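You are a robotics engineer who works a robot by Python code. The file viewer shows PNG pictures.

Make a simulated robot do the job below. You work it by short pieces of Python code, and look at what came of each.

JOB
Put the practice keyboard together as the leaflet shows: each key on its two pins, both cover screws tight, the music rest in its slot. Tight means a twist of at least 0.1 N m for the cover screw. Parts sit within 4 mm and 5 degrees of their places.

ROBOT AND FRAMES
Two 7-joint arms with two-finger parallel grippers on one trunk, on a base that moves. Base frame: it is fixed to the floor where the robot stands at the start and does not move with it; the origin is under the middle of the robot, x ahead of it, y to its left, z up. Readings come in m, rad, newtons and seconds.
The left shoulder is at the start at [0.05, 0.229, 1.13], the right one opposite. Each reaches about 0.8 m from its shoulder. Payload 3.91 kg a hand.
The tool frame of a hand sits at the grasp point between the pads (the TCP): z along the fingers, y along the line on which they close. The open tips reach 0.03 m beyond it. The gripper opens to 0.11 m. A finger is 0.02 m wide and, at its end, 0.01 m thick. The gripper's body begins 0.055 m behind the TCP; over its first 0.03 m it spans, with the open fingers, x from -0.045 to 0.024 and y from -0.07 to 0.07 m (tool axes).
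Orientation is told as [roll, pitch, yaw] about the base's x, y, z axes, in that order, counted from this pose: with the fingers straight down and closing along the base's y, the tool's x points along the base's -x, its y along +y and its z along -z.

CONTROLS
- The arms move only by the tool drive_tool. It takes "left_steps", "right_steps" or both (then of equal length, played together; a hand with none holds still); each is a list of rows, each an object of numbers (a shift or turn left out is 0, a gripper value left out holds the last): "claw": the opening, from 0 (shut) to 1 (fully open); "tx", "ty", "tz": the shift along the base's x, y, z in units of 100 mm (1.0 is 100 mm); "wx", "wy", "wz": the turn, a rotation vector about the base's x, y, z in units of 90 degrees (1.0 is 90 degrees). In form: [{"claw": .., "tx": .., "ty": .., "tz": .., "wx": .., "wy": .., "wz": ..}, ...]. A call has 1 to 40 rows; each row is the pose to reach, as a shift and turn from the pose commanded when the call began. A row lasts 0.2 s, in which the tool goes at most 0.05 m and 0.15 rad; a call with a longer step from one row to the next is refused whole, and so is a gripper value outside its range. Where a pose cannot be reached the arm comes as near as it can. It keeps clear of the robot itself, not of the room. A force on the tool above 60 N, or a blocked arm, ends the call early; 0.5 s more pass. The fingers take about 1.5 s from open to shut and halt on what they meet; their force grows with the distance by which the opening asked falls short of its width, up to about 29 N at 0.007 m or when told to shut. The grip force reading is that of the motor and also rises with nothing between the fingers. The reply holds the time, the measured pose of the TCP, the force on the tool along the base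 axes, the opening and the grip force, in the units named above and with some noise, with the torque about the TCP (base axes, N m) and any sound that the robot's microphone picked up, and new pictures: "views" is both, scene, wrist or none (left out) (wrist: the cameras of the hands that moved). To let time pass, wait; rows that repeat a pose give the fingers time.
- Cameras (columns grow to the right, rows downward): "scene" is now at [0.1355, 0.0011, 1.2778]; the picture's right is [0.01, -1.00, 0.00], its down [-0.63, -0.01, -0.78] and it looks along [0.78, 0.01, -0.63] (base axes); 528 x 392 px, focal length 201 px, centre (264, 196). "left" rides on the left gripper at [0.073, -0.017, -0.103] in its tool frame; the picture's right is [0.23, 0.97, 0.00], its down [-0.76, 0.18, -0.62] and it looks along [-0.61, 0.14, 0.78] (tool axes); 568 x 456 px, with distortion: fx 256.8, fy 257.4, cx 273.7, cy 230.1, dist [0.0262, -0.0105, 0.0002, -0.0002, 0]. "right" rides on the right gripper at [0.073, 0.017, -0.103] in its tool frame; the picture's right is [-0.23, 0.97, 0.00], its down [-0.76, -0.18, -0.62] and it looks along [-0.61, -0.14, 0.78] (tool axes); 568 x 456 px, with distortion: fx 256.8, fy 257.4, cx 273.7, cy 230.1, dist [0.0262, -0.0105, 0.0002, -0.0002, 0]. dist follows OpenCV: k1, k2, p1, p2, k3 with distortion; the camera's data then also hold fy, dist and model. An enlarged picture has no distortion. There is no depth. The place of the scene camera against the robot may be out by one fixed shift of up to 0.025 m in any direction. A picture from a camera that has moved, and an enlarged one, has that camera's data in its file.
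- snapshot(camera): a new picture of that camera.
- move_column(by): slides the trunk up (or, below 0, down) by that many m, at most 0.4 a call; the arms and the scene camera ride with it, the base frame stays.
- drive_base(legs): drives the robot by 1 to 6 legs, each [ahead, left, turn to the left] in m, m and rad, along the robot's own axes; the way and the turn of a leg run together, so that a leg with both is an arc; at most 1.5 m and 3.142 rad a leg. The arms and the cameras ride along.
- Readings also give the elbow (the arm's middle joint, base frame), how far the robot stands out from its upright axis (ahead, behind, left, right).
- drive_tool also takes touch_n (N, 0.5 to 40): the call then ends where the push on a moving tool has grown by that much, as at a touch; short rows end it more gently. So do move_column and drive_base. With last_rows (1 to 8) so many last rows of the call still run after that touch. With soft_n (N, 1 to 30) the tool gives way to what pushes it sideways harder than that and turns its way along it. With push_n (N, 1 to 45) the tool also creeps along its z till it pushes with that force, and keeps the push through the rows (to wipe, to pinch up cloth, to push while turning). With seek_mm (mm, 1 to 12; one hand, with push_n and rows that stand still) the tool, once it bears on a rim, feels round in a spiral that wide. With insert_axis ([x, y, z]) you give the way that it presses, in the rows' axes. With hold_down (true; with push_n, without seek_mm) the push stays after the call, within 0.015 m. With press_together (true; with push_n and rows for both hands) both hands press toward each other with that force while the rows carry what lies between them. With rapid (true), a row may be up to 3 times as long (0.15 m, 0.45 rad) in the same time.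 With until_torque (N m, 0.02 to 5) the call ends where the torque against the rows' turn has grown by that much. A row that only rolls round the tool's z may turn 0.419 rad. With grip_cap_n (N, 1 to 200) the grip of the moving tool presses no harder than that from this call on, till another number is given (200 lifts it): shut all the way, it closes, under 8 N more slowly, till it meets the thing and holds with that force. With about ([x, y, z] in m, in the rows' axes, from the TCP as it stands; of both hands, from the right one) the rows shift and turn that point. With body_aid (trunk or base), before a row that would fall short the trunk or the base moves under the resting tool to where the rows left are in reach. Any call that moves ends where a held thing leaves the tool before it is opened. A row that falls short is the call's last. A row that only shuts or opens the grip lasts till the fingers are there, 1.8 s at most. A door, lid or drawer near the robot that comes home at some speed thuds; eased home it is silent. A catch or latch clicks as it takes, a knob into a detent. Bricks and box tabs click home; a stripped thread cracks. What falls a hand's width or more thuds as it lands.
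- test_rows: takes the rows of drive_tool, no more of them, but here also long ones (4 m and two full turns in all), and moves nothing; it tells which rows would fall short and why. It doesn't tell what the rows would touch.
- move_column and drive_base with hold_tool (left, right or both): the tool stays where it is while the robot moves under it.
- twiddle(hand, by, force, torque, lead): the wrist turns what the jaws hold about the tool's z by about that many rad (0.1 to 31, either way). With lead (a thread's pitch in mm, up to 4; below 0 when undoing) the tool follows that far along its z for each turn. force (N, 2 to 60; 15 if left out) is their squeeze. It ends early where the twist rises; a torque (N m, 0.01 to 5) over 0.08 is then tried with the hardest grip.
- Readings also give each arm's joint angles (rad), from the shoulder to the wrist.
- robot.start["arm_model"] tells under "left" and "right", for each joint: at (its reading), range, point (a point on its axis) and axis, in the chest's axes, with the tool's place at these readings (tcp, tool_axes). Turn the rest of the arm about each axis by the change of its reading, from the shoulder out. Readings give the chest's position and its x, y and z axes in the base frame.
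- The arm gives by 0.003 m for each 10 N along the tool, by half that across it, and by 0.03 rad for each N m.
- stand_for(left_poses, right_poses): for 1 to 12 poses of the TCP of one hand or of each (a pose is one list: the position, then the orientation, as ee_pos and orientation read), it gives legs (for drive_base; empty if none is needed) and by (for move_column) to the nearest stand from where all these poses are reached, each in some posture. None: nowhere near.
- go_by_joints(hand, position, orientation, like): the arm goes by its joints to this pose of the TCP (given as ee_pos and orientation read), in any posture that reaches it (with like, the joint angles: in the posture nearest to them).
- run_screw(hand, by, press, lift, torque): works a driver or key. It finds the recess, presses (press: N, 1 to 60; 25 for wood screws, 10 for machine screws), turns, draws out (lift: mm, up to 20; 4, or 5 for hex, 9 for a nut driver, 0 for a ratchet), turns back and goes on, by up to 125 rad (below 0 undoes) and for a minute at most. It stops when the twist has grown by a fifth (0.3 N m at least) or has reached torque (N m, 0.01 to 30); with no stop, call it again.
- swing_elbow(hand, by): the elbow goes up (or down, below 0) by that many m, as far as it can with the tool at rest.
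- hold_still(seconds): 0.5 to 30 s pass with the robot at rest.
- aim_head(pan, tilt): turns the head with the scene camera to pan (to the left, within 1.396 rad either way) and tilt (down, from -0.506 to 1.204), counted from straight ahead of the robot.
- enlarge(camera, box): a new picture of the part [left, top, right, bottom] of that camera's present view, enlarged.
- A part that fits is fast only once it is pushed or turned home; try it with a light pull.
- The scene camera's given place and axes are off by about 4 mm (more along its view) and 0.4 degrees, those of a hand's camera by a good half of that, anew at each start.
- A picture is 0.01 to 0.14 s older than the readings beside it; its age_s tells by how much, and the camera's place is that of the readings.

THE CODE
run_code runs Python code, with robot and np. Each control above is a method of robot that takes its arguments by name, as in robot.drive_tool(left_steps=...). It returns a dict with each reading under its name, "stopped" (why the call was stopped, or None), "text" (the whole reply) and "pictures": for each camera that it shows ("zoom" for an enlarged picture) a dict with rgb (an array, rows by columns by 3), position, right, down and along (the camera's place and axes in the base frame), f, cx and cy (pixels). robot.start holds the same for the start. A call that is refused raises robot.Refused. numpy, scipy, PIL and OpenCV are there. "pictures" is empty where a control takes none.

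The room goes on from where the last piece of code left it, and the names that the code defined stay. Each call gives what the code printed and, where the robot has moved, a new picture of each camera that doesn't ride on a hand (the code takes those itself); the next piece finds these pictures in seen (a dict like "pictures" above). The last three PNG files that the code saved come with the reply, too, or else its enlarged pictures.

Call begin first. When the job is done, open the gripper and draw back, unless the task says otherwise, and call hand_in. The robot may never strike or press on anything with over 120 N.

Request:
begin()

```text
The code runs in /workdir/runs/start0.
time: 0.0
left_ee_pos: [0.3155, 0.158, 1.1523]
left_orientation: [-0.003, 0.001, 0.0]
left_ft_force: [-0.5, 0.0, 0.5]
left_moment: [0.02, 0.03, 0.04]
left_opening: 0.11
left_grasp_force: 0.1
left_joint angles: [1.977, 0.773, -1.26, 2.066, -1.0, 1.92, -1.695]
left_elbow: [0.264, 0.4306, 1.2294]
right_ee_pos: [0.5024, -0.185, 1.0981]
right_orientation: [-0.001, -0.001, -0.001]
right_ft_force: [-0.3, -0.4, -1.0]
right_moment: [-0.02, -0.02, 0.01]
right_opening: 0.11
right_grasp_force: 0.0
right_joint angles: [1.77, 0.616, -1.365, 1.464, -1.436, 1.904, -2.253]
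right_elbow: [0.306, -0.3939, 1.1861]
trunk travel left (down, up): [-0.35, 0.153]
robot x, y, heading: [-0.0024, 0.0001, -0.001]
stands out: [0.55, 0.295, 0.498, 0.46]
chest position: [-0.0004, -0.0005, 1.1304]
chest axes: [[1.0, 0.0, 0.0], [0.0, 1.0, 0.0], [0.0, 0.0, 1.0]]
head pan, tilt: [0.01, 0.679]
at 0 s; pictures: scene
```

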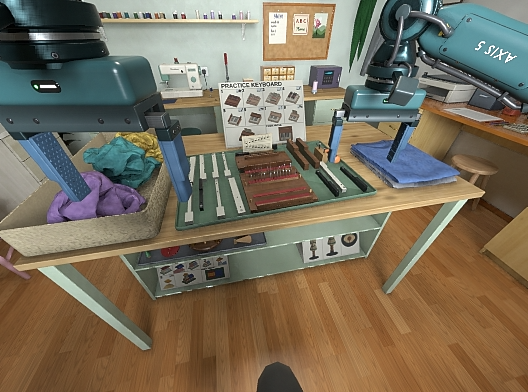

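```python
from PIL import Image
def save(p,name):
    Image.fromarray(p['rgb']).save(name)
r=robot.enlarge(camera='scene',box=[214,74,314,154]); save(r['pictures']['zoom'],'a.png')
print(r['text'])
r=robot.enlarge(camera='scene',box=[170,125,280,235]); save(r['pictures']['zoom'],'b.png')
r=robot.enlarge(camera='scene',box=[270,125,380,215]); save(r['pictures']['zoom'],'c.png')
print(robot.start.keys())
print(robot.start['arm_model'])
```

```text
4.90 times; it has an f, cx and cy of its own
dict_keys(['stopped', 'text', 'time', 'left_ee_pos', 'left_orientation', 'left_ft_force', 'left_moment', 'left_opening', 'left_grasp_force', 'left_joint angles', 'left_elbow', 'right_ee_pos', 'right_orientation', 'right_ft_force', 'right_moment', 'right_opening', 'right_grasp_force', 'right_joint angles', 'right_elbow', 'trunk travel left (down, up)', 'robot x, y, heading', 'stands out', 'chest position', 'chest axes', 'head pan, tilt', 'pictures', 'arm_model'])
{'left': {'at': [1.97711, 0.77301, -1.25978, 2.06612, -1.00007, 1.92056, -1.69541], 'range': [[-1.15192, 2.96706], [-0.40143, 2.56563], [-2.56563, 2.56563], [0.03491, 2.51327], [-2.86234, 2.86234], [-2.00713, 2.00713], [-3.00197, 3.00197]], 'point': [[0.05, 0.1646, 0.0], [0.05, 0.229, 0.0], [0.1112, 0.2939, 0.0263], [0.2636, 0.4318, 0.0986], [0.2912, 0.3482, 0.1418], [0.3154, 0.1582, 0.212], [0.3154, 0.1581, 0.157]], 'axis': [[0.0, -1.0, 0.0], [-0.3953, 0.0, 0.9186], [-0.6575, -0.6983, -0.283], [0.5726, -0.2191, -0.79], [-0.1183, 0.9315, -0.344], [0.992, 0.1261, 0.0002], [-0.0004, 0.0015, 1.0]], 'slides': [False, False, False, False, False, False, False], 'tcp': [0.3154, 0.1579, 0.022], 'tool_axes': [[-1.0, -0.0019, -0.0004], [-0.0019, 1.0, -0.0015], [0.0004, -0.0015, -1.0]]}, 'right': {'at': [1.77011, 0.61575, -1.36467, 1.46398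, -1.43553, 1.9045, -2.25322], 'range': [[-1.15192, 2.96706], [-0.40143, 2.56563], [-2.56563, 2.56563], [0.03491, 2.51327], [-2.86234, 2.86234], [-2.00713, 2.00713], [-3.00197, 3.00197]], 'point': [[0.05, -0.1646, 0.0], [0.05, -0.229, 0.0], [0.1244, -0.2827, 0.015], [0.3083, -0.3921, 0.0563], [0.3804, -0.3349, 0.0904], [0.502, -0.1854, 0.1573], [0.502, -0.1854, 0.1023]], 'axis': [[0.0, -1.0, 0.0], [0.198, 0.0, -0.9802], [0.8002, -0.5776, 0.1616], [-0.3096, -0.167, 0.9361], [0.5961, 0.7329, 0.3279], [-0.7758, 0.6309, 0.0], [0.0002, 0.0003, -1.0]], 'slides': [False, False, False, False, False, False, False], 'tcp': [0.502, -0.1853, -0.0327], 'tool_axes': [[-1.0, 0.0004, -0.0002], [0.0004, 1.0, 0.0003], [0.0002, 0.0003, -1.0]]}}
at 0 s; pictures: a.png, b.png, c.png
```

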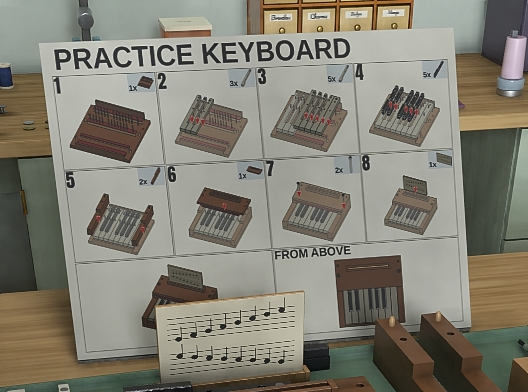

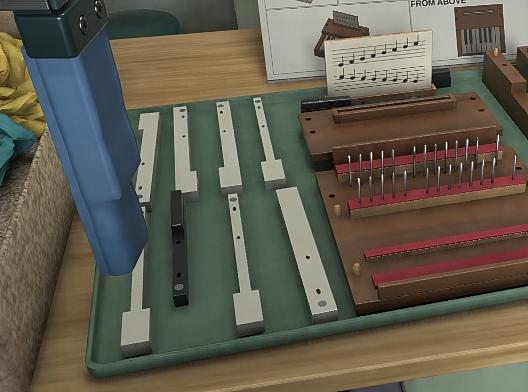

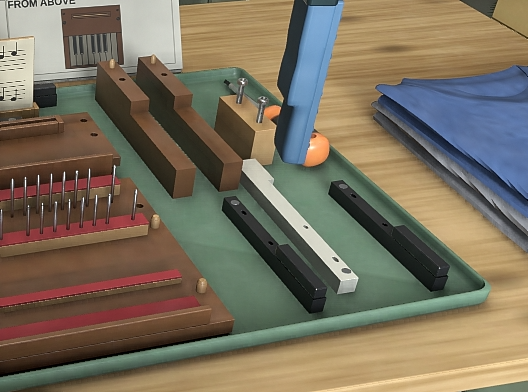

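```python
r=robot.enlarge(camera='scene',box=[220,84,266,120]); save(r['pictures']['zoom'],'a.png'); print(r['text'])
r=robot.snapshot(camera='left'); save(r['pictures']['left'],'b.png'); print(r['text'])
r=robot.snapshot(camera='right'); save(r['pictures']['right'],'c.png'); print(r['text'])
print({k:v for k,v in r['pictures']['right'].items() if k!='rgb'})
```

```text
10.89 times; it has an f, cx and cy of its own
taken
taken
{'position': array([ 0.4275, -0.1688,  1.1995]), 'right': array([ 2.272e-01,  9.739e-01, -1.000e-04]), 'down': array([ 0.7611, -0.1775,  0.6239]), 'along': array([ 0.6075, -0.1418, -0.7816]), 'f': 256.8, 'cx': 273.7, 'cy': 230.1, 'fy': 257.4, 'dist': array([ 0.0262, -0.0105,  0.0002, -0.0002,  0.    ]), 'model': 'radial', 'age_s': 0.13}
at 0 s; pictures: a.png, b.png, c.png
```

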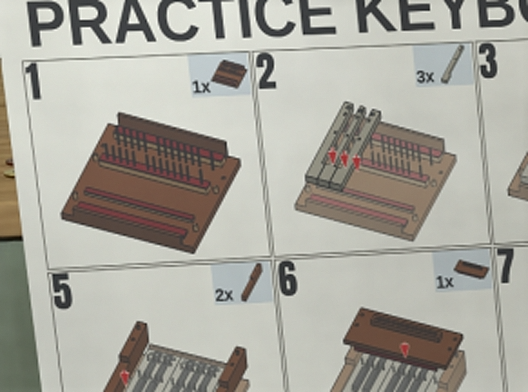

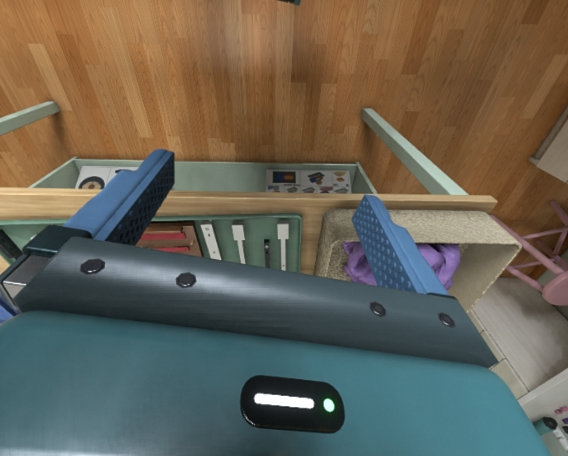

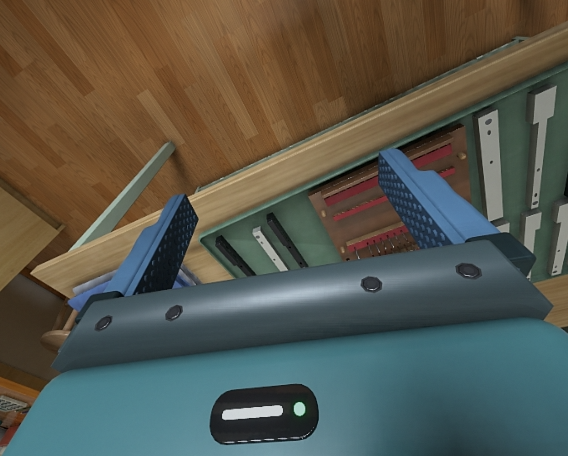

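```python
import cv2
from scipy.spatial.transform import Rotation as Rot
np.set_printoptions(precision=4,suppress=True,linewidth=150)
def Kd(p):
    fy=p.get('fy',p['f'])
    K=np.array([[p['f'],0,p['cx']],[0,fy,p['cy']],[0,0,1.]])
    d=np.array(p.get('dist',np.zeros(5)),float) if p.get('dist',None) is not None else np.zeros(5)
    return K,d
def camR(p):
    return np.array([p['right'],p['down'],p['along']],float)
def ray(p,u,v):
    K,d=Kd(p)
    x=cv2.undistortPoints(np.array([[[u,v]]],float),K,d)[0,0]
    w=camR(p).T@np.array([x[0],x[1],1.])
    return np.array(p['position'],float),w/np.linalg.norm(w)
def onz(p,u,v,z):
    o,w=ray(p,u,v); return o+w*(z-o[2])/w[2]
def proj(p,X):
    X=np.atleast_2d(np.array(X,float)); K,d=Kd(p)
    c=(X-np.array(p['position']))@camR(p).T
    uv,_=cv2.projectPoints(c.reshape(-1,1,3),np.zeros(3),np.zeros(3),K,d)
    return uv.reshape(-1,2)
def tri(*obs):
    A=np.zeros((3,3));b=np.zeros(3);rs=[]
    for p,u,v in obs:
        o,w=ray(p,u,v);M=np.eye(3)-np.outer(w,w);A+=M;b+=M@o;rs.append((o,M))
    X=np.linalg.solve(A,b)
    return X,[round(float(np.linalg.norm(M@(X-o))),4) for o,M in rs]
S0=robot.snapshot(camera='scene')['pictures']['scene']
L0=robot.snapshot(camera='left')['pictures']['left']
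R0=robot.snapshot(camera='right')['pictures']['right']
print({k:v for k,v in S0.items() if k!='rgb'})
print(tri((S0,177,229),(L0,302,215)))
print(tri((S0,376,192),(R0,200,237)))
print(tri((S0,485,193),(R0,31,272)))
```

```text
{'position': array([0.1355, 0.0011, 1.2778]), 'right': array([ 0.0104, -0.9999,  0.    ]), 'down': array([-0.6276, -0.0065, -0.7785]), 'along': array([ 0.7784,  0.0081, -0.6277]), 'f': 201.4, 'cx': 264.0, 'cy': 196.0, 'age_s': 0.119}
(array([0.5178, 0.2563, 0.8421]), [0.0048, 0.0048])
(array([ 0.6659, -0.3564,  0.872 ]), [0.006, 0.006])
(array([ 0.7184, -0.7841,  0.822 ]), [0.0104, 0.0104])
at 0 s; pictures: none, as the robot has not moved
```

```python
for n,(u,v) in dict(tFL=(177,229),tFR=(376,192),tBR=(318,140),tBL=(190,155),baseFL=(245,214),baseFR=(319,200),leafL=(228,149),leafR=(307,141),tabFL=(15,268),tabFR=(485,193),shelfL=(155,299),shelfR=(367,257),legL=(147,349),legR=(387,293)).items():
    print(n,onz(S0,u,v,0.84),onz(S0,u,v,0.0))
```

```text
tFL [0.5245 0.2556 0.84  ] [1.2709 0.7438 0.    ]
tFR [ 0.7052 -0.3906  0.84  ] [ 1.7982 -1.1423  0.    ]
tBR [ 1.1529 -0.2738  0.84  ] [ 3.1051 -0.8012  0.    ]
tBL [0.9774 0.3527 0.84  ] [2.5928 1.0273 0.    ]
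baseFL [0.5884 0.065  0.84  ] [1.4574 0.1877 0.    ]
baseFR [ 0.6588 -0.1793  0.84  ] [ 1.6629 -0.5256  0.    ]
leafL [1.0415 0.186  0.84  ] [2.7798 0.5407 0.    ]
leafR [ 1.1396 -0.2136  0.84  ] [ 3.0661 -0.6257  0.    ]
tabFL [0.397  0.6013 0.84  ] [0.8988 1.7528 0.    ]
tabFR [ 0.7034 -0.7727  0.84  ] [ 1.793  -2.2575  0.    ]
shelfL [0.3283 0.2341 0.84  ] [0.6983 0.6811 0.    ]
shelfR [ 0.4365 -0.2551  0.84  ] [ 1.014  -0.7466  0.    ]
legL [0.2416 0.2108 0.84  ] [0.4453 0.6133 0.    ]
legR [ 0.3462 -0.2634  0.84  ] [ 0.7504 -0.7708  0.    ]
at 0 s; pictures: none, as the robot has not moved
```

```python
import time
r=robot.drive_base(legs=[[0,0,0.27],[0.12,-0.22,0]]); print(r['text'])
```

```text
time: 3.7
left_ee_pos: [0.4357, 0.0581, 1.1522]
left_orientation: [-0.002, 0.0, 0.27]
left_ft_force: [-0.5, 0.6, -0.3]
left_moment: [-0.02, 0.0, 0.03]
left_opening: 0.11
left_grasp_force: 0.0
left_joint angles: [1.977, 0.773, -1.26, 2.066, -1.0, 1.92, -1.695]
left_elbow: [0.3135, 0.3089, 1.2292]
right_ee_pos: [0.7077, -0.2235, 1.098]
right_orientation: [0.001, -0.001, 0.269]
right_ft_force: [0.7, -0.3, 0.1]
right_moment: [-0.02, -0.02, 0.01]
right_opening: 0.11
right_grasp_force: 0.1
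right_joint angles: [1.77, 0.616, -1.365, 1.464, -1.436, 1.904, -2.253]
right_elbow: [0.5742, -0.4734, 1.1848]
trunk travel left (down, up): [-0.35, 0.153]
robot x, y, heading: [0.1718, -0.1803, 0.272]
stands out: [0.55, 0.295, 0.498, 0.461]
chest position: [0.1743, -0.1793, 1.1306]
chest axes: [[0.9639, 0.2664, -0.0001], [-0.2664, 0.9639, 0.0003], [0.0001, -0.0002, 1.0]]
head pan, tilt: [0.01, 0.679]
at 4 s; pictures: scene
```

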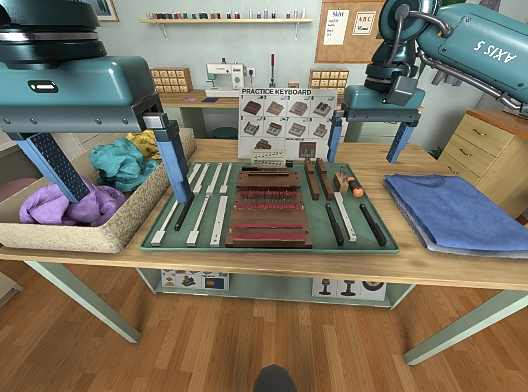

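```python
def zoom(cam,box,name=None,scale=1):
    r=robot.enlarge(camera=cam,box=[int(b) for b in box]); p=r['pictures']['zoom']
    if name:
        im=Image.fromarray(p['rgb'])
        if scale!=1: im=im.resize((int(im.width*scale),int(im.height*scale)),Image.LANCZOS)
        im.save(name)
    return p
zoom('scene',[236,84,340,168],'a.png',2)
zoom('scene',[140,155,240,255],'b.png',2)
zoom('scene',[298,152,402,256],'c.png',2)
```

```text
at 4 s; pictures: a.png, b.png, c.png
```

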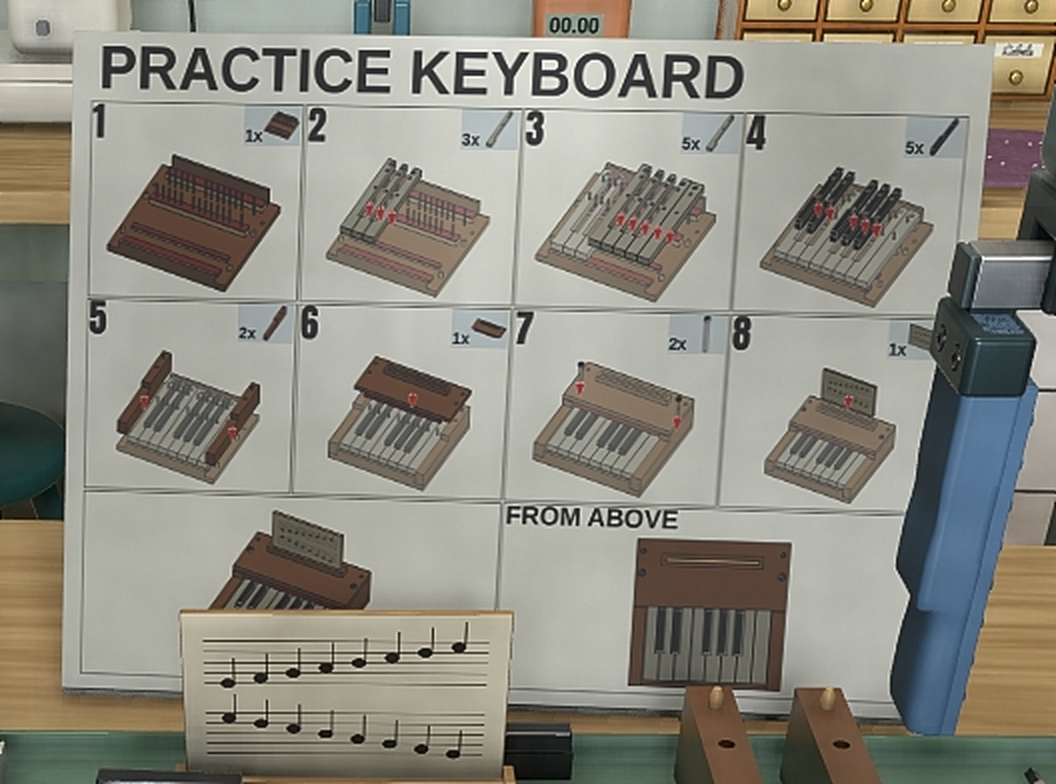

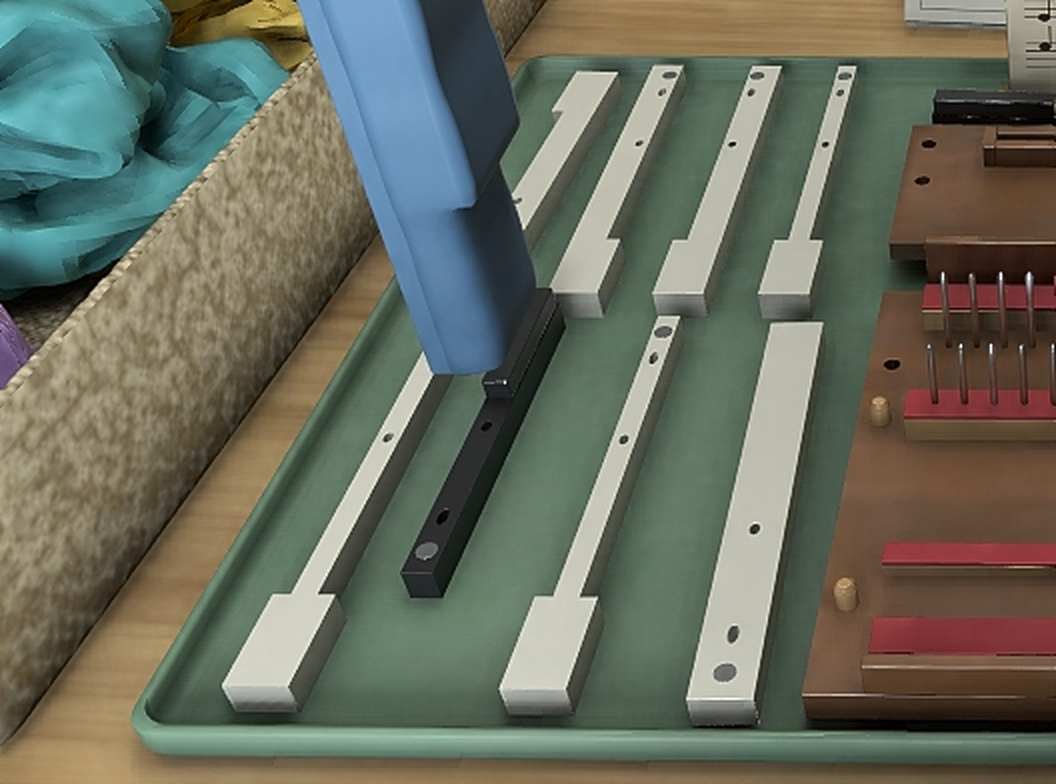

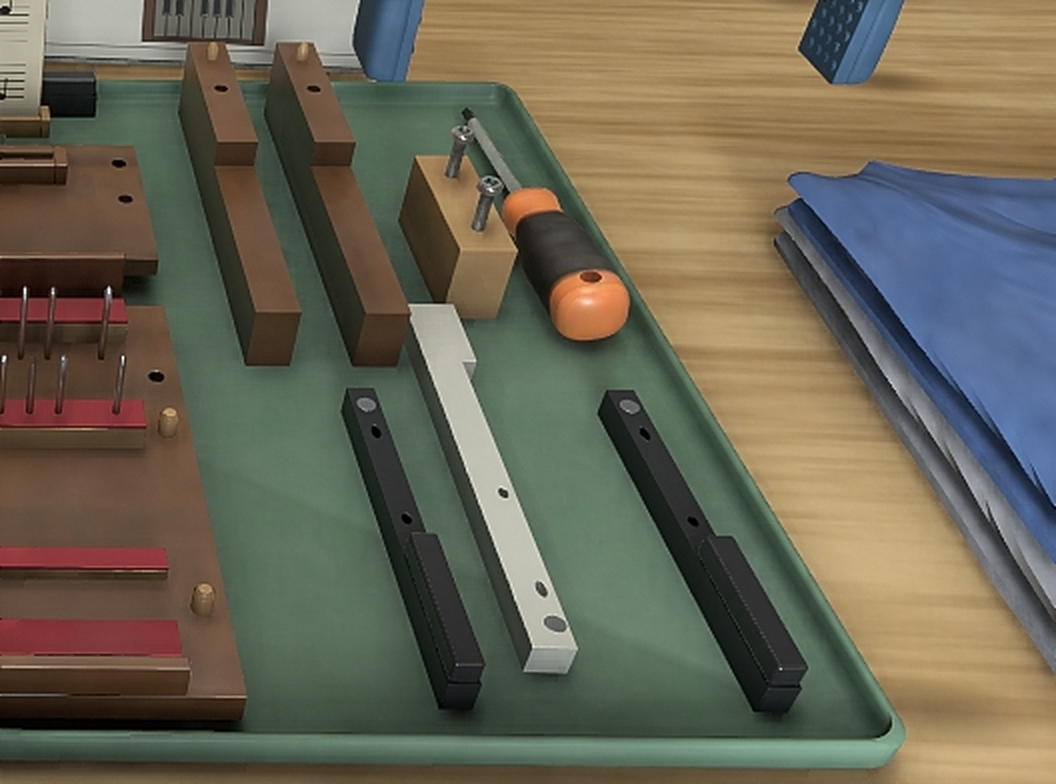

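```python
zoom('scene',[220,172,318,254],'a.png',2)
zoom('scene',[228,142,312,204],'b.png',2)
zoom('scene',[285,131,325,161],'c.png',2)
```

```text
at 4 s; pictures: a.png, b.png, c.png
```

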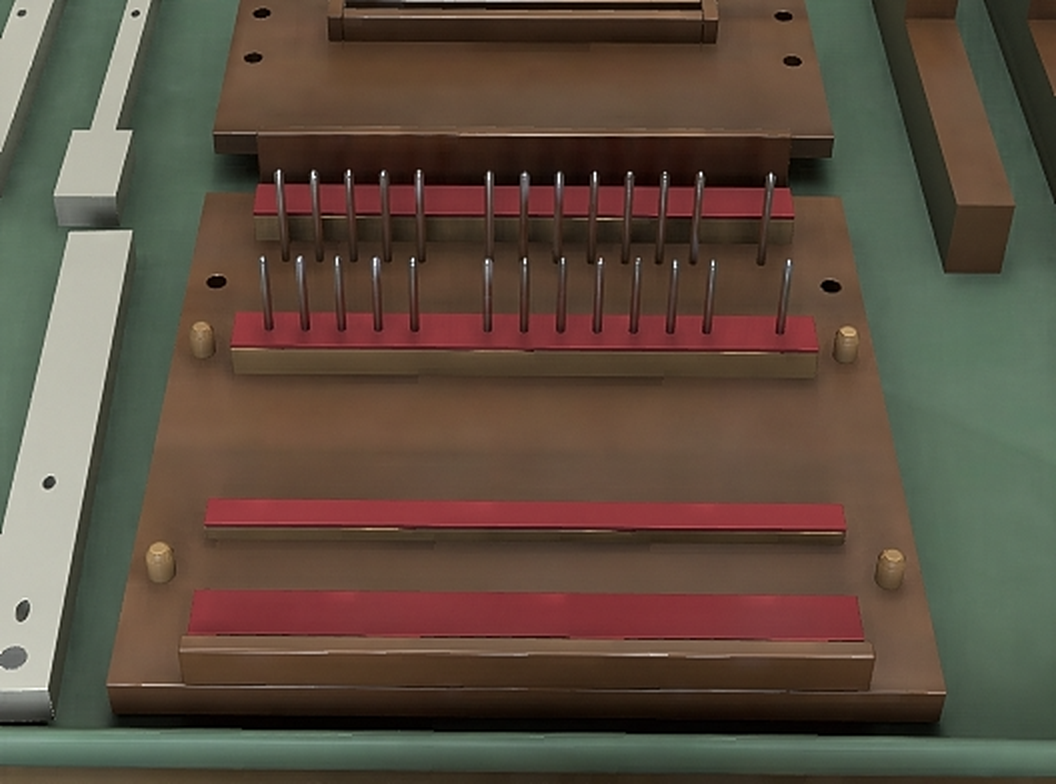

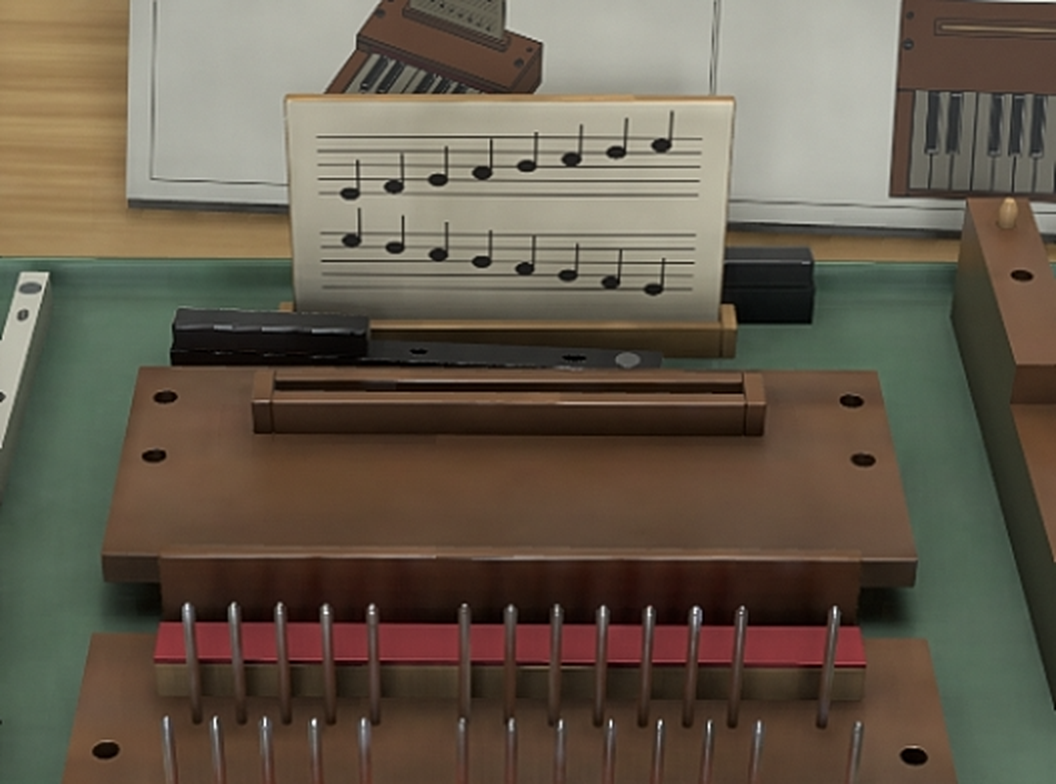

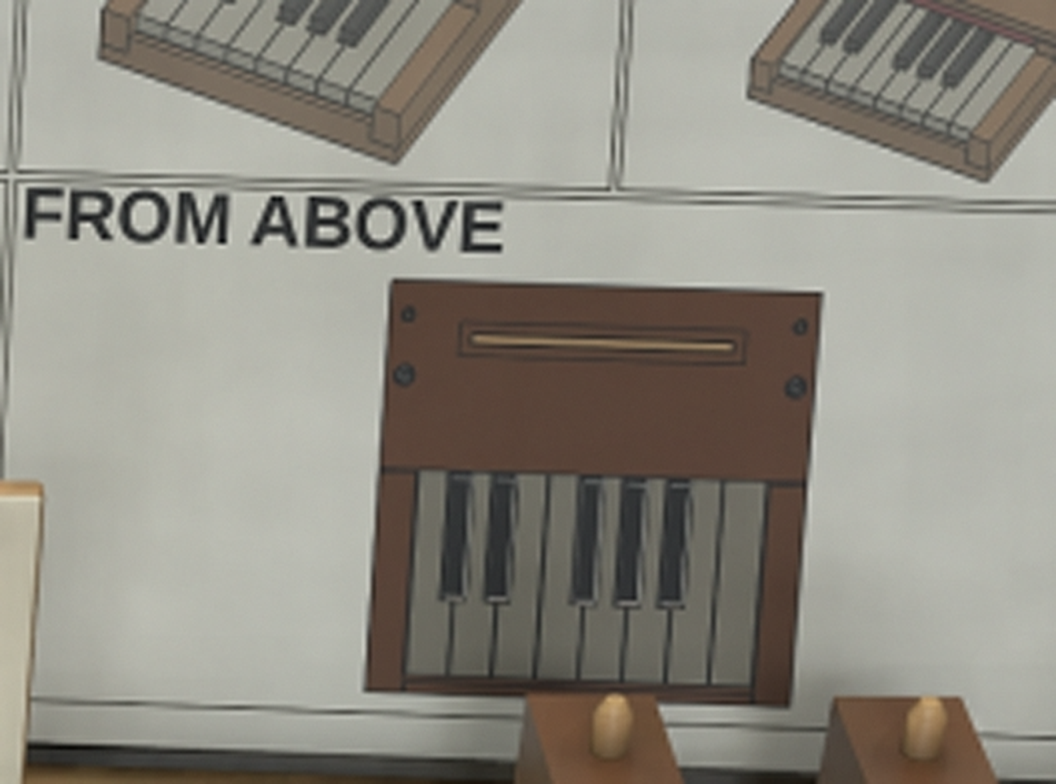

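```python
TH=0.27; OW=np.array([0.1718,-0.1803,0.0])
RW=Rot.from_euler('z',TH).as_matrix()
R0m=np.diag([-1.,1.,-1.])
def toW(X): return (np.array(X,float)-OW)@RW
def toB(X): return np.array(X,float)@RW.T+OW
def camW(p):
    q=dict(p); q['position']=toW(p['position'])
    for k in('right','down','along'): q[k]=np.array(p[k],float)@RW
    return q
last={}
def upd(r):
    if 'left_ee_pos' in r: last.clear(); last.update(r)
    return r
def poseof(r,h):
    return toW(r[h+'_ee_pos']), RW.T@Rot.from_euler('xyz',r[h+'_orientation']).as_matrix()@R0m
def pose(h): return poseof(last,h)
def Rt(yaw=0,pitch=0,roll=0):
    # degrees; yaw about z, after pitch/roll about the unturned y/x
    return Rot.from_euler('xyz',[roll,pitch,yaw],degrees=True).as_matrix()@R0m
def eul(R): return Rot.from_matrix(R@R0m).as_euler('xyz',degrees=True)
rs=[upd(robot.hold_still(seconds=0.5)) for i in range(6)]
for r in rs: print(r['right_ee_pos'],r['right_orientation'],r['right_ft_force'],r['right_opening'],r['robot x, y, heading'])
print(pose('left'),pose('right'))
r=robot.snapshot(camera='right'); print(r.keys()); print(repr(r['pictures']['right']['position']), r['pictures']['right']['position'][0])
S1=camW(robot.snapshot(camera='scene')['pictures']['scene']); print(S1['position'])
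for n,(u,v) in dict(tFL=(141,249),tFR=(399,253),tBR=(348,163),tBL=(195,163),baseFL=(226,247),baseFR=(312,248),leafL=(238,157),leafR=(330,160),tabF=(264,277)).items():
    print(n,onz(S1,u,v,0.84))
```

```text
[0.7078, -0.2234, 1.0981] [0.001, -0.001, 0.269] [-0.2, 0.0, 0.0] 0.11 [0.172, -0.1805, 0.273]
[0.7078, -0.2234, 1.0981] [0.001, -0.001, 0.269] [0.4, 0.4, -0.6] 0.11 [0.1721, -0.1805, 0.273]
[0.7078, -0.2234, 1.0981] [0.001, -0.001, 0.269] [0.0, 0.2, 0.8] 0.11 [0.172, -0.1805, 0.273]
[0.7078, -0.2234, 1.0981] [0.001, -0.001, 0.269] [0.1, 0.2, 0.4] 0.11 [0.172, -0.1805, 0.273]
[0.7078, -0.2234, 1.0981] [0.001, -0.001, 0.269] [-0.9, -0.1, -0.5] 0.11 [0.172, -0.1805, 0.273]
[0.7078, -0.2234, 1.0981] [0.001, -0.001, 0.269] [0.0, -0.6, -0.5] 0.11 [0.172, -0.1805, 0.273]
(array([0.3181, 0.1594, 1.1522]), array([[-1.   , -0.002,  0.   ],
       [-0.002,  1.   , -0.002],
       [ 0.   , -0.002, -1.   ]])) (array([ 0.5051, -0.1845,  1.0981]), array([[-1.   ,  0.001,  0.001],
       [ 0.001,  1.   ,  0.001],
       [-0.001,  0.001, -1.   ]]))
dict_keys(['stopped', 'text', 'taken', 'pictures'])
array([ 0.6299, -0.2277,  1.2006]) 0.6299
[0.1377 0.0017 1.2778]
tFL [0.4569 0.3261 0.84  ]
tFR [ 0.4513 -0.3411  0.84  ]
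tBR [ 0.9127 -0.3555  0.84  ]
tBL [0.906  0.3094 0.84  ]
baseFL [0.4654 0.1052 0.84  ]
baseFR [ 0.4645 -0.1209  0.84  ]
leafL [0.9625 0.1286 0.84  ]
leafR [ 0.9387 -0.2838  0.84  ]
tabF [0.3824 0.0042 0.84  ]
at 7 s; pictures: scene
```

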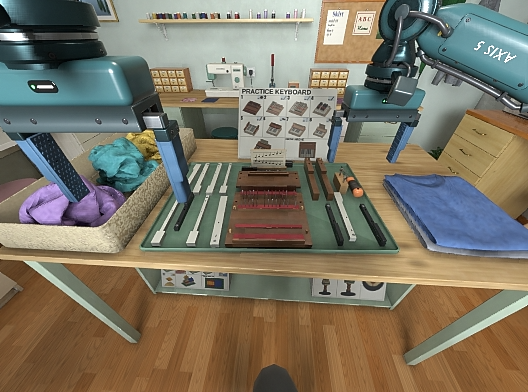

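```python
def mkrow(dp,dR,claw=None):
    t=RW@dp*10; w=RW@Rot.from_matrix(dR).as_rotvec()/(np.pi/2)
    row=dict(tx=float(t[0]),ty=float(t[1]),tz=float(t[2]),wx=float(w[0]),wy=float(w[1]),wz=float(w[2]))
    if claw is not None: row['claw']=float(claw)
    return row
def rows_to(h,p=None,R=None,claw=None,v=0.03,w=0.12,n=None,ease=True):
    p0,Rc=pose(h)
    p=p0 if p is None else np.array(p,float); R=Rc if R is None else R
    dp=p-p0; rv=Rot.from_matrix(R@Rc.T).as_rotvec()
    if n is None: n=max(1,int(np.ceil(max(np.linalg.norm(dp)/v,np.linalg.norm(rv)/w))))
    s=np.arange(1,n+1)/n
    if ease and n>=4:
        wts=np.ones(n+2); wts[0]=wts[-1]=0.35; wts[1]=wts[-2]=0.65
        s=np.cumsum(wts)/wts.sum()
    return [(dp*k,rv*k) for k in s]
def send(h,steps,claw=None,**kw):
    out=None; base=(np.zeros(3),np.eye(3))
    for i in range(0,len(steps),40):
        ch=steps[i:i+40]
        rows=[mkrow(dp-base[0],Rot.from_rotvec(rv).as_matrix()@base[1].T,claw) for dp,rv in ch]
        out=upd(robot.drive_tool(**{h+'_steps':rows},**kw))
        base=(ch[-1][0],Rot.from_rotvec(ch[-1][1]).as_matrix())
        if out['stopped']: print('STOP',out['stopped']); break
    return out
def err(h,p,R):
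    p1,R1=pose(h); return (p1-p)*1000, np.degrees(Rot.from_matrix(R1@R.T).as_rotvec())
def move(h,p=None,R=None,claw=None,v=0.03,w=0.12,fix=0,quiet=False,**kw):
    p0,Rc=pose(h); p=p0 if p is None else np.array(p,float); R=Rc if R is None else R
    r=send(h,rows_to(h,p,R,v=v,w=w),claw,**kw)
    for i in range(fix):
        e,a=err(h,p,R)
        if r['stopped'] or np.linalg.norm(e)>6 or np.linalg.norm(a)>4: break
        if np.linalg.norm(e)<0.25 and np.linalg.norm(a)<0.12: break
        r=send(h,rows_to(h,p,R,n=1),claw)
    e,a=err(h,p,R)
    if not quiet or np.linalg.norm(e)>3: print(h,'at',pose(h)[0],'eul',eul(pose(h)[1]).round(2),'err',e.round(1),a.round(2),'F',r[h+'_ft_force'],'op',r[h+'_opening'])
    return r
def test(h,p,R):
    p0,Rc=pose(h)
    return robot.test_rows(**{h+'_steps':[mkrow(np.array(p)-p0,R@Rc.T)]})['text']
def pose6(p,R):
    return list(map(float,toB(p)))+list(map(float,Rot.from_matrix(RW@R@R0m).as_euler('xyz')))
def snap(cam,name=None,scale=1):
    p=camW(robot.snapshot(camera=cam)['pictures'][cam])
    if name:
        im=Image.fromarray(p['rgb'])
        if scale!=1: im=im.resize((int(im.width*scale),int(im.height*scale)),Image.LANCZOS)
        im.save(name)
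    return p
_zoom=zoom
def zoom(cam,box,name=None,scale=1): return camW(_zoom(cam,box,name,scale))
for p,R in [([0.87,-0.03,0.86],Rt(90)),([0.87,-0.03,0.86],Rt(-90)),([0.80,-0.0,0.86],Rt(90)),([0.6,0,0.88],Rt(0))]:
    print(robot.stand_for(right_poses=[pose6(p,R)])['text'])
    print(robot.stand_for(left_poses=[pose6(p,R)])['text'])
print(test('right',[0.55,-0.1,1.05],Rt(0)))
print(test('right',[0.55,-0.1,1.05],Rt(180)))
```

```text
legs: [[0.15, 0.0, 0.0], [0.0, 0.0, 1.047]]
by: -0.1
legs: [[0.15, -0.075, 0.0], [0.0, 0.0, -1.047]]
by: -0.1
legs: [[0.15, 0.0, 0.0], [0.0, 0.0, 1.047]]
by: -0.1
legs: [[0.15, -0.075, 0.0], [0.0, 0.0, -1.047]]
by: -0.1
legs: [[0.225, 0.075, 0.0], [0.0, 0.0, 0.262]]
by: 0.0
legs: [[0.225, -0.075, 0.0], [0.0, 0.0, -0.262]]
by: 0.0
legs: [[0.15, 0.0, 0.0]]
by: 0.0
legs: [[0.15, 0.0, 0.0]]
by: 0.0
every row is in reach
every row is in reach
at 7 s; pictures: scene
```

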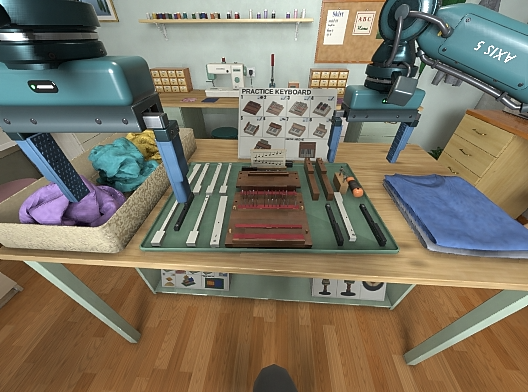

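```python
move('left',[0.36,0.16,1.15],Rt(90),w=0.14)
move('left',[0.36,0.16,1.15],Rt(180),w=0.14,fix=1)
L1=snap('left','a.png',2)
print(last['text'])
```

```text
left at [0.3594 0.1591 1.1493] eul [ 0.29 -0.11 89.9 ] err [-0.6 -0.9 -0.7] [ 0.11  0.29 -0.1 ] F [-0.2, -0.6, -1.0] op 0.11
left at [0.3602 0.1609 1.1503] eul [  -0.06   -0.06 -179.91] err [0.2 0.9 0.3] [0.06 0.06 0.09] F [0.3, -0.2, 0.6] op 0.11
time: 13.5
left_ee_pos: [0.476, 0.0708, 1.1503]
left_orientation: [-0.001, -0.001, -2.87]
left_ft_force: [0.3, -0.2, 0.6]
left_moment: [-0.02, -0.02, 0.0]
left_opening: 0.11
left_grasp_force: 0.0
left_joint angles: [2.47, 0.717, -1.937, 1.932, -0.873, 1.604, 1.1]
left_elbow: [0.2632, 0.2798, 1.3163]
right_ee_pos: [0.7078, -0.2234, 1.0981]
right_orientation: [0.001, -0.001, 0.269]
right_ft_force: [0.9, -0.1, 0.2]
right_moment: [-0.01, 0.02, 0.01]
right_opening: 0.11
right_grasp_force: 0.0
right_joint angles: [1.772, 0.616, -1.365, 1.463, -1.435, 1.906, -2.253]
right_elbow: [0.576, -0.4746, 1.1864]
left joints allow a turn about the tool's z of: [4.363, -2.269]
trunk travel left (down, up): [-0.35, 0.153]
robot x, y, heading: [0.172, -0.1805, 0.273]
stands out: [0.55, 0.295, 0.486, 0.46]
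chest position: [0.1743, -0.1793, 1.1302]
chest axes: [[0.9639, 0.2664, 0.0], [-0.2664, 0.9639, 0.0], [0.0, 0.0, 1.0]]
head pan, tilt: [0.01, 0.679]
at 14 s; pictures: scene, a.png
```

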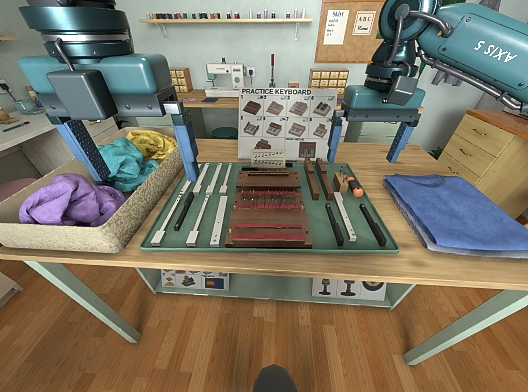

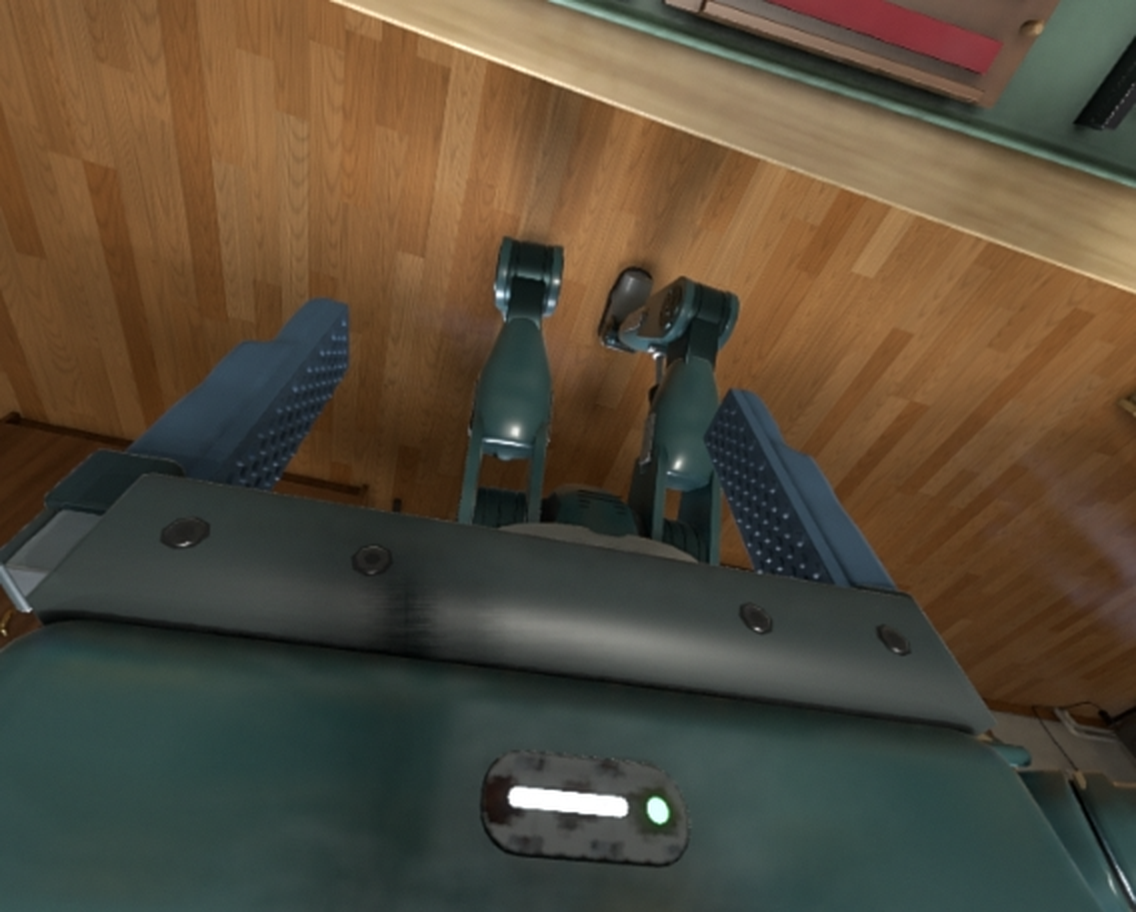

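```python
r=upd(robot.drive_base(legs=[[0.16,0,0]])); print(r['text'])
r=upd(robot.aim_head(pan=0,tilt=0.9))
S2=snap('scene'); print(S2['position'])
```

```text
time: 14.8
left_ee_pos: [0.637, 0.1144, 1.1481]
left_orientation: [0.0, -0.004, -2.872]
left_ft_force: [1.0, -0.4, -0.4]
left_moment: [0.01, 0.02, -0.01]
left_opening: 0.11
left_grasp_force: 0.1
left_joint angles: [2.468, 0.716, -1.937, 1.932, -0.871, 1.604, 1.101]
left_elbow: [0.4236, 0.3238, 1.3177]
right_ee_pos: [0.8673, -0.1798, 1.0955]
right_orientation: [0.0, 0.003, 0.269]
right_ft_force: [1.1, 0.4, 0.4]
right_moment: [-0.02, 0.08, 0.02]
right_opening: 0.11
right_grasp_force: 0.1
right_joint angles: [1.77, 0.614, -1.365, 1.461, -1.435, 1.906, -2.253]
right_elbow: [0.7341, -0.4278, 1.1837]
trunk travel left (down, up): [-0.35, 0.153]
robot x, y, heading: [0.3347, -0.1347, 0.271]
stands out: [0.553, 0.295, 0.485, 0.46]
chest position: [0.3348, -0.1346, 1.1292]
chest axes: [[0.9639, 0.2664, -0.0027], [-0.2664, 0.9639, 0.0], [0.0026, 0.0007, 1.0]]
head pan, tilt: [0.01, 0.679]
[0.2883 0.0006 1.2555]
at 16 s; pictures: scene
```

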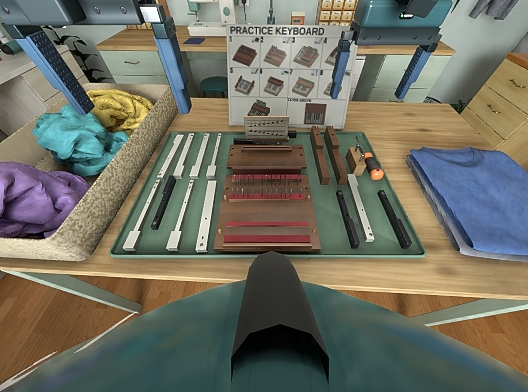

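```python
def ortho(pics,z,xr,yr,res=0.0003,name=None,grid=0.01,lab=2,marks=()):
    # top view: up = +x, left = +y
    xs=np.arange(xr[1],xr[0],-res); ys=np.arange(yr[1],yr[0],-res)
    X,Y=np.meshgrid(xs,ys,indexing='ij'); P=np.stack([X,Y,np.full_like(X,z)],-1).reshape(-1,3)
    out=np.zeros((len(xs),len(ys),3),np.uint8); best=np.full(X.shape,-1e9)
    for p in pics:
        c=(P-p['position'])@camR(p).T; K,d=Kd(p)
        x=c[:,0]/c[:,2]; y=c[:,1]/c[:,2]; r2=x*x+y*y; k=1+d[0]*r2+d[1]*r2*r2
        u=(K[0,0]*x*k+K[0,2]).reshape(X.shape); v=(K[1,1]*y*k+K[1,2]).reshape(X.shape)
        H,Wd=p['rgb'].shape[:2]
        m=np.minimum(np.minimum(u,Wd-1-u),np.minimum(v,H-1-v)); m[(c[:,2]<=0).reshape(X.shape)]=-1
        sc=np.where(m>=0,p['f']*10+m,-1e9)
        im=cv2.remap(p['rgb'],u.astype(np.float32),v.astype(np.float32),cv2.INTER_CUBIC)
        sel=sc>best; out[sel]=im[sel]; best[sel]=sc[sel]
    raw=out.copy()
    if name:
        if grid:
            for gx in np.arange(np.ceil(xr[0]/grid),xr[1]/grid):
                i=int(round((xr[1]-gx*grid)/res)); cv2.line(out,(0,i),(8,i),(255,255,0),1)
                if gx%lab==0: cv2.putText(out,'%d'%round(gx*grid*1000),(10,i+4),0,0.42,(255,255,0),1)
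            for gy in np.arange(np.ceil(yr[0]/grid),yr[1]/grid):
                j=int(round((yr[1]-gy*grid)/res)); cv2.line(out,(j,0),(j,8),(255,255,0),1)
                if gy%lab==0: cv2.putText(out,'%d'%round(gy*grid*1000),(j-12,22),0,0.42,(255,255,0),1)
        for mk in marks:
            j=(yr[1]-mk[1])/res; i=(xr[1]-mk[0])/res
            cv2.drawMarker(out,(int(round(j)),int(round(i))),(0,255,0),cv2.MARKER_CROSS,9,1)
        Image.fromarray(out).save(name)
    return raw
def tiles(cam,box=None,nx=3,ny=2):
    if box is None: box=[0,0,568,290] if cam!='scene' else [0,0,528,392]
    ps=[]; w=(box[2]-box[0])/nx; h=(box[3]-box[1])/ny
    Wd,H=(568,456) if cam!='scene' else (528,392)
    for j in range(ny):
        for i in range(nx):
            b=[max(0,box[0]+i*w-4),max(0,box[1]+j*h-4),min(Wd,box[0]+(i+1)*w+4),min(H,box[1]+(j+1)*h+4)]
            ps.append(zoom(cam,b))
    return ps
def Ry(a): return Rot.from_euler('y',a,degrees=True).as_matrix()
def Rx(a): return Rot.from_euler('x',a,degrees=True).as_matrix()
def Rz(a): return Rot.from_euler('z',a,degrees=True).as_matrix()
move('right',[0.60,-0.30,1.10],Rt(0))
move('left',[0.55,0.0,1.03],Ry(-20)@Rt(180),fix=1)
t=time.time()
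A1=snap('left','a.png',2); A1t=tiles('left'); print(time.time()-t)
print({k:v for k,v in A1t[0].items() if k!='rgb'},A1t[0]['rgb'].shape)
ortho(A1t,0.85,(0.42,0.76),(-0.2,0.2),0.00035,'b.png');
```

```text
right at [ 0.599  -0.2999  1.0996] eul [ 0.11 -0.17  0.06] err [-1.   0.1 -0.4] [ 0.11 -0.17  0.06] F [0.4, 0.2, -1.3] op 0.11
left at [ 0.5487 -0.0013  1.0285] eul [  -0.34   20.4  -179.85] err [-1.3 -1.3 -1.5] [ 0.32 -0.4   0.27] F [0.1, 0.0, 0.0] op 0.11
8.080626487731934
{'position': array([0.5815, 0.0166, 1.1517]), 'right': array([ 0.2166, -0.9734,  0.0733]), 'down': array([-0.9295, -0.1827,  0.3203]), 'along': array([-0.2984, -0.1376, -0.9445]), 'f': 764.2, 'cx': 804.4, 'cy': 682.6, 'age_s': 0.121} (453, 568, 3)
at 20 s; pictures: scene, a.png, b.png
```

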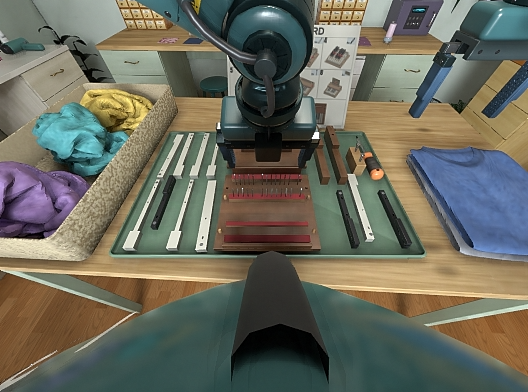

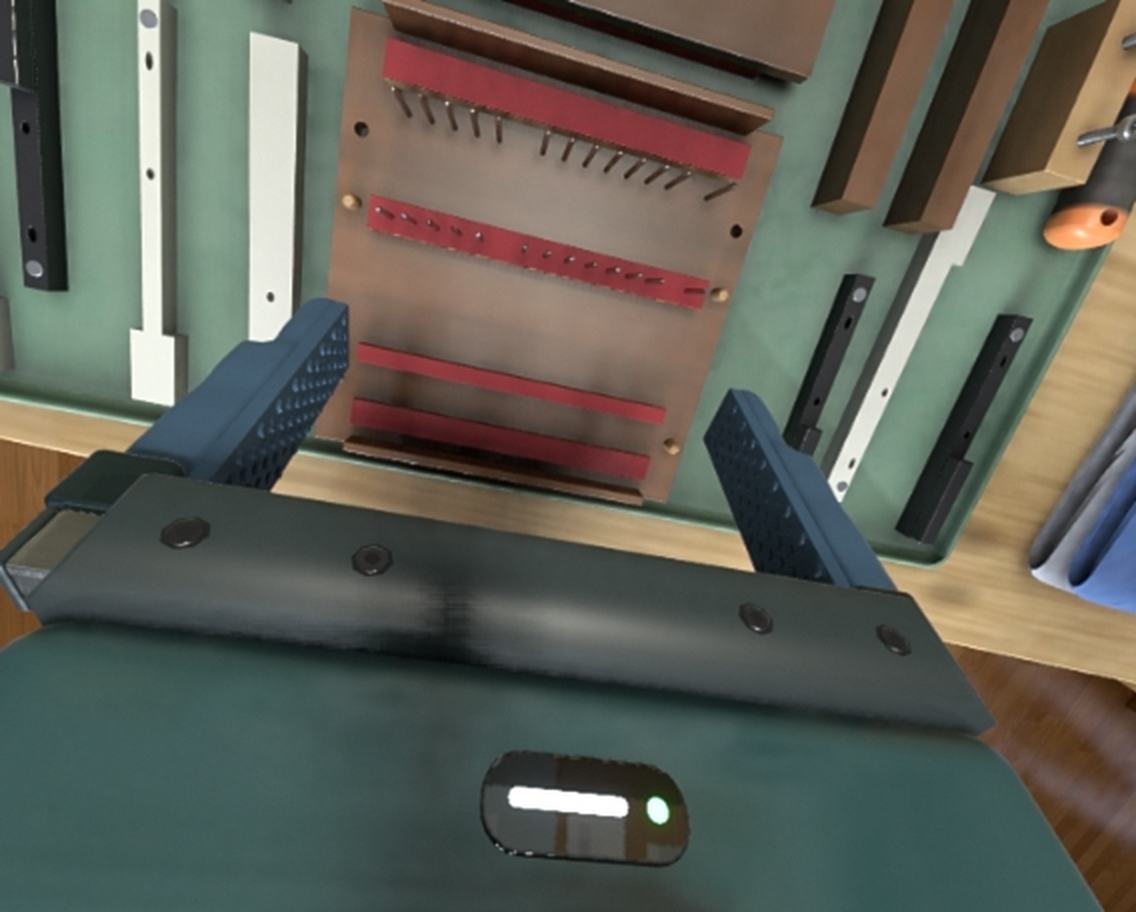

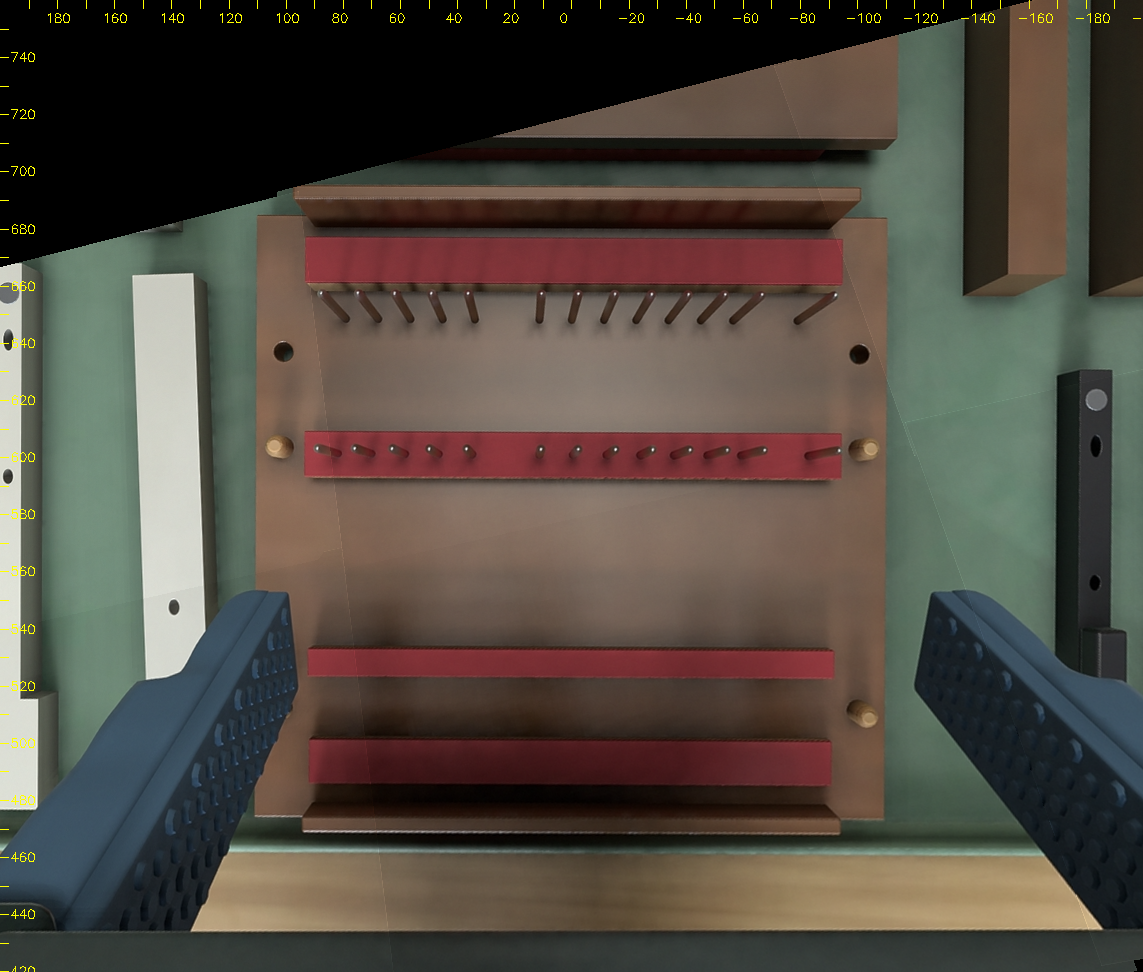

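```python
tp,tR=np.array([0.55,0.0,1.03]),Ry(-20)@Rt(180)
def hs(s=0.5): return upd(robot.hold_still(seconds=s))
for i in range(3):
    hs(); print(err('left',tp,tR),last['chest position'])
for i in range(3):
    send('left',rows_to('left',tp,tR,n=1)); print('fix',err('left',tp,tR),last['time']); hs(); print('   ',err('left',tp,tR))
tp=np.array([0.60,0.21,1.08]); tR=Ry(-30)@Rt(180)
move('left',tp,tR)
for i in range(3):
    hs(); print(err('left',tp,tR),last['chest position'])
A2t=tiles('left'); ortho(A2t,0.85,(0.45,0.90),(0.08,0.36),0.00035,'a.png');
```

```text
(array([-1.4091, -1.065 , -1.4   ]), array([ 0.2154, -0.1679,  0.17  ])) [0.3343, -0.1348, 1.1286]
(array([-1.4091, -1.065 , -1.4   ]), array([ 0.2154, -0.1679,  0.17  ])) [0.3343, -0.1348, 1.1286]
(array([-1.4091, -1.065 , -1.4   ]), array([ 0.2154, -0.1679,  0.17  ])) [0.3343, -0.1348, 1.1286]
fix (array([0.8694, 0.7946, 1.8   ]), array([-0.215 , -0.1113,  0.1845])) 22.4
    (array([0.5967, 0.5588, 1.6   ]), array([-0.215 , -0.1113,  0.1845]))
fix (array([-0.886 ,  0.4503, -1.6   ]), array([ 0.2159,  0.2326, -0.1173])) 23.6
    (array([-0.806 ,  0.7395, -1.6   ]), array([ 0.2156,  0.118 , -0.1171]))
fix (array([ 1.3471, -0.4789,  1.6   ]), array([ 0.2155,  0.0607, -0.117 ])) 24.7
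    (array([ 1.4538, -0.0934,  1.4   ]), array([ 0.2158,  0.1178, -0.2317]))
left at [0.5986 0.2087 1.0797] eul [   0.23   30.02 -179.74] err [-1.4 -1.3 -0.3] [-0.2  -0.02  0.15] F [0.9, -0.2, 0.0] op 0.11
(array([-1.4993, -1.4846, -0.2   ]), array([-0.1984, -0.0234,  0.1485])) [0.3319, -0.136, 1.1298]
(array([-1.5259, -1.581 , -0.2   ]), array([-0.1984, -0.0234,  0.1485])) [0.3319, -0.136, 1.1298]
(array([-1.5259, -1.581 , -0.2   ]), array([-0.1984, -0.0234,  0.1485])) [0.3319, -0.136, 1.1298]
at 29 s; pictures: scene, a.png
```

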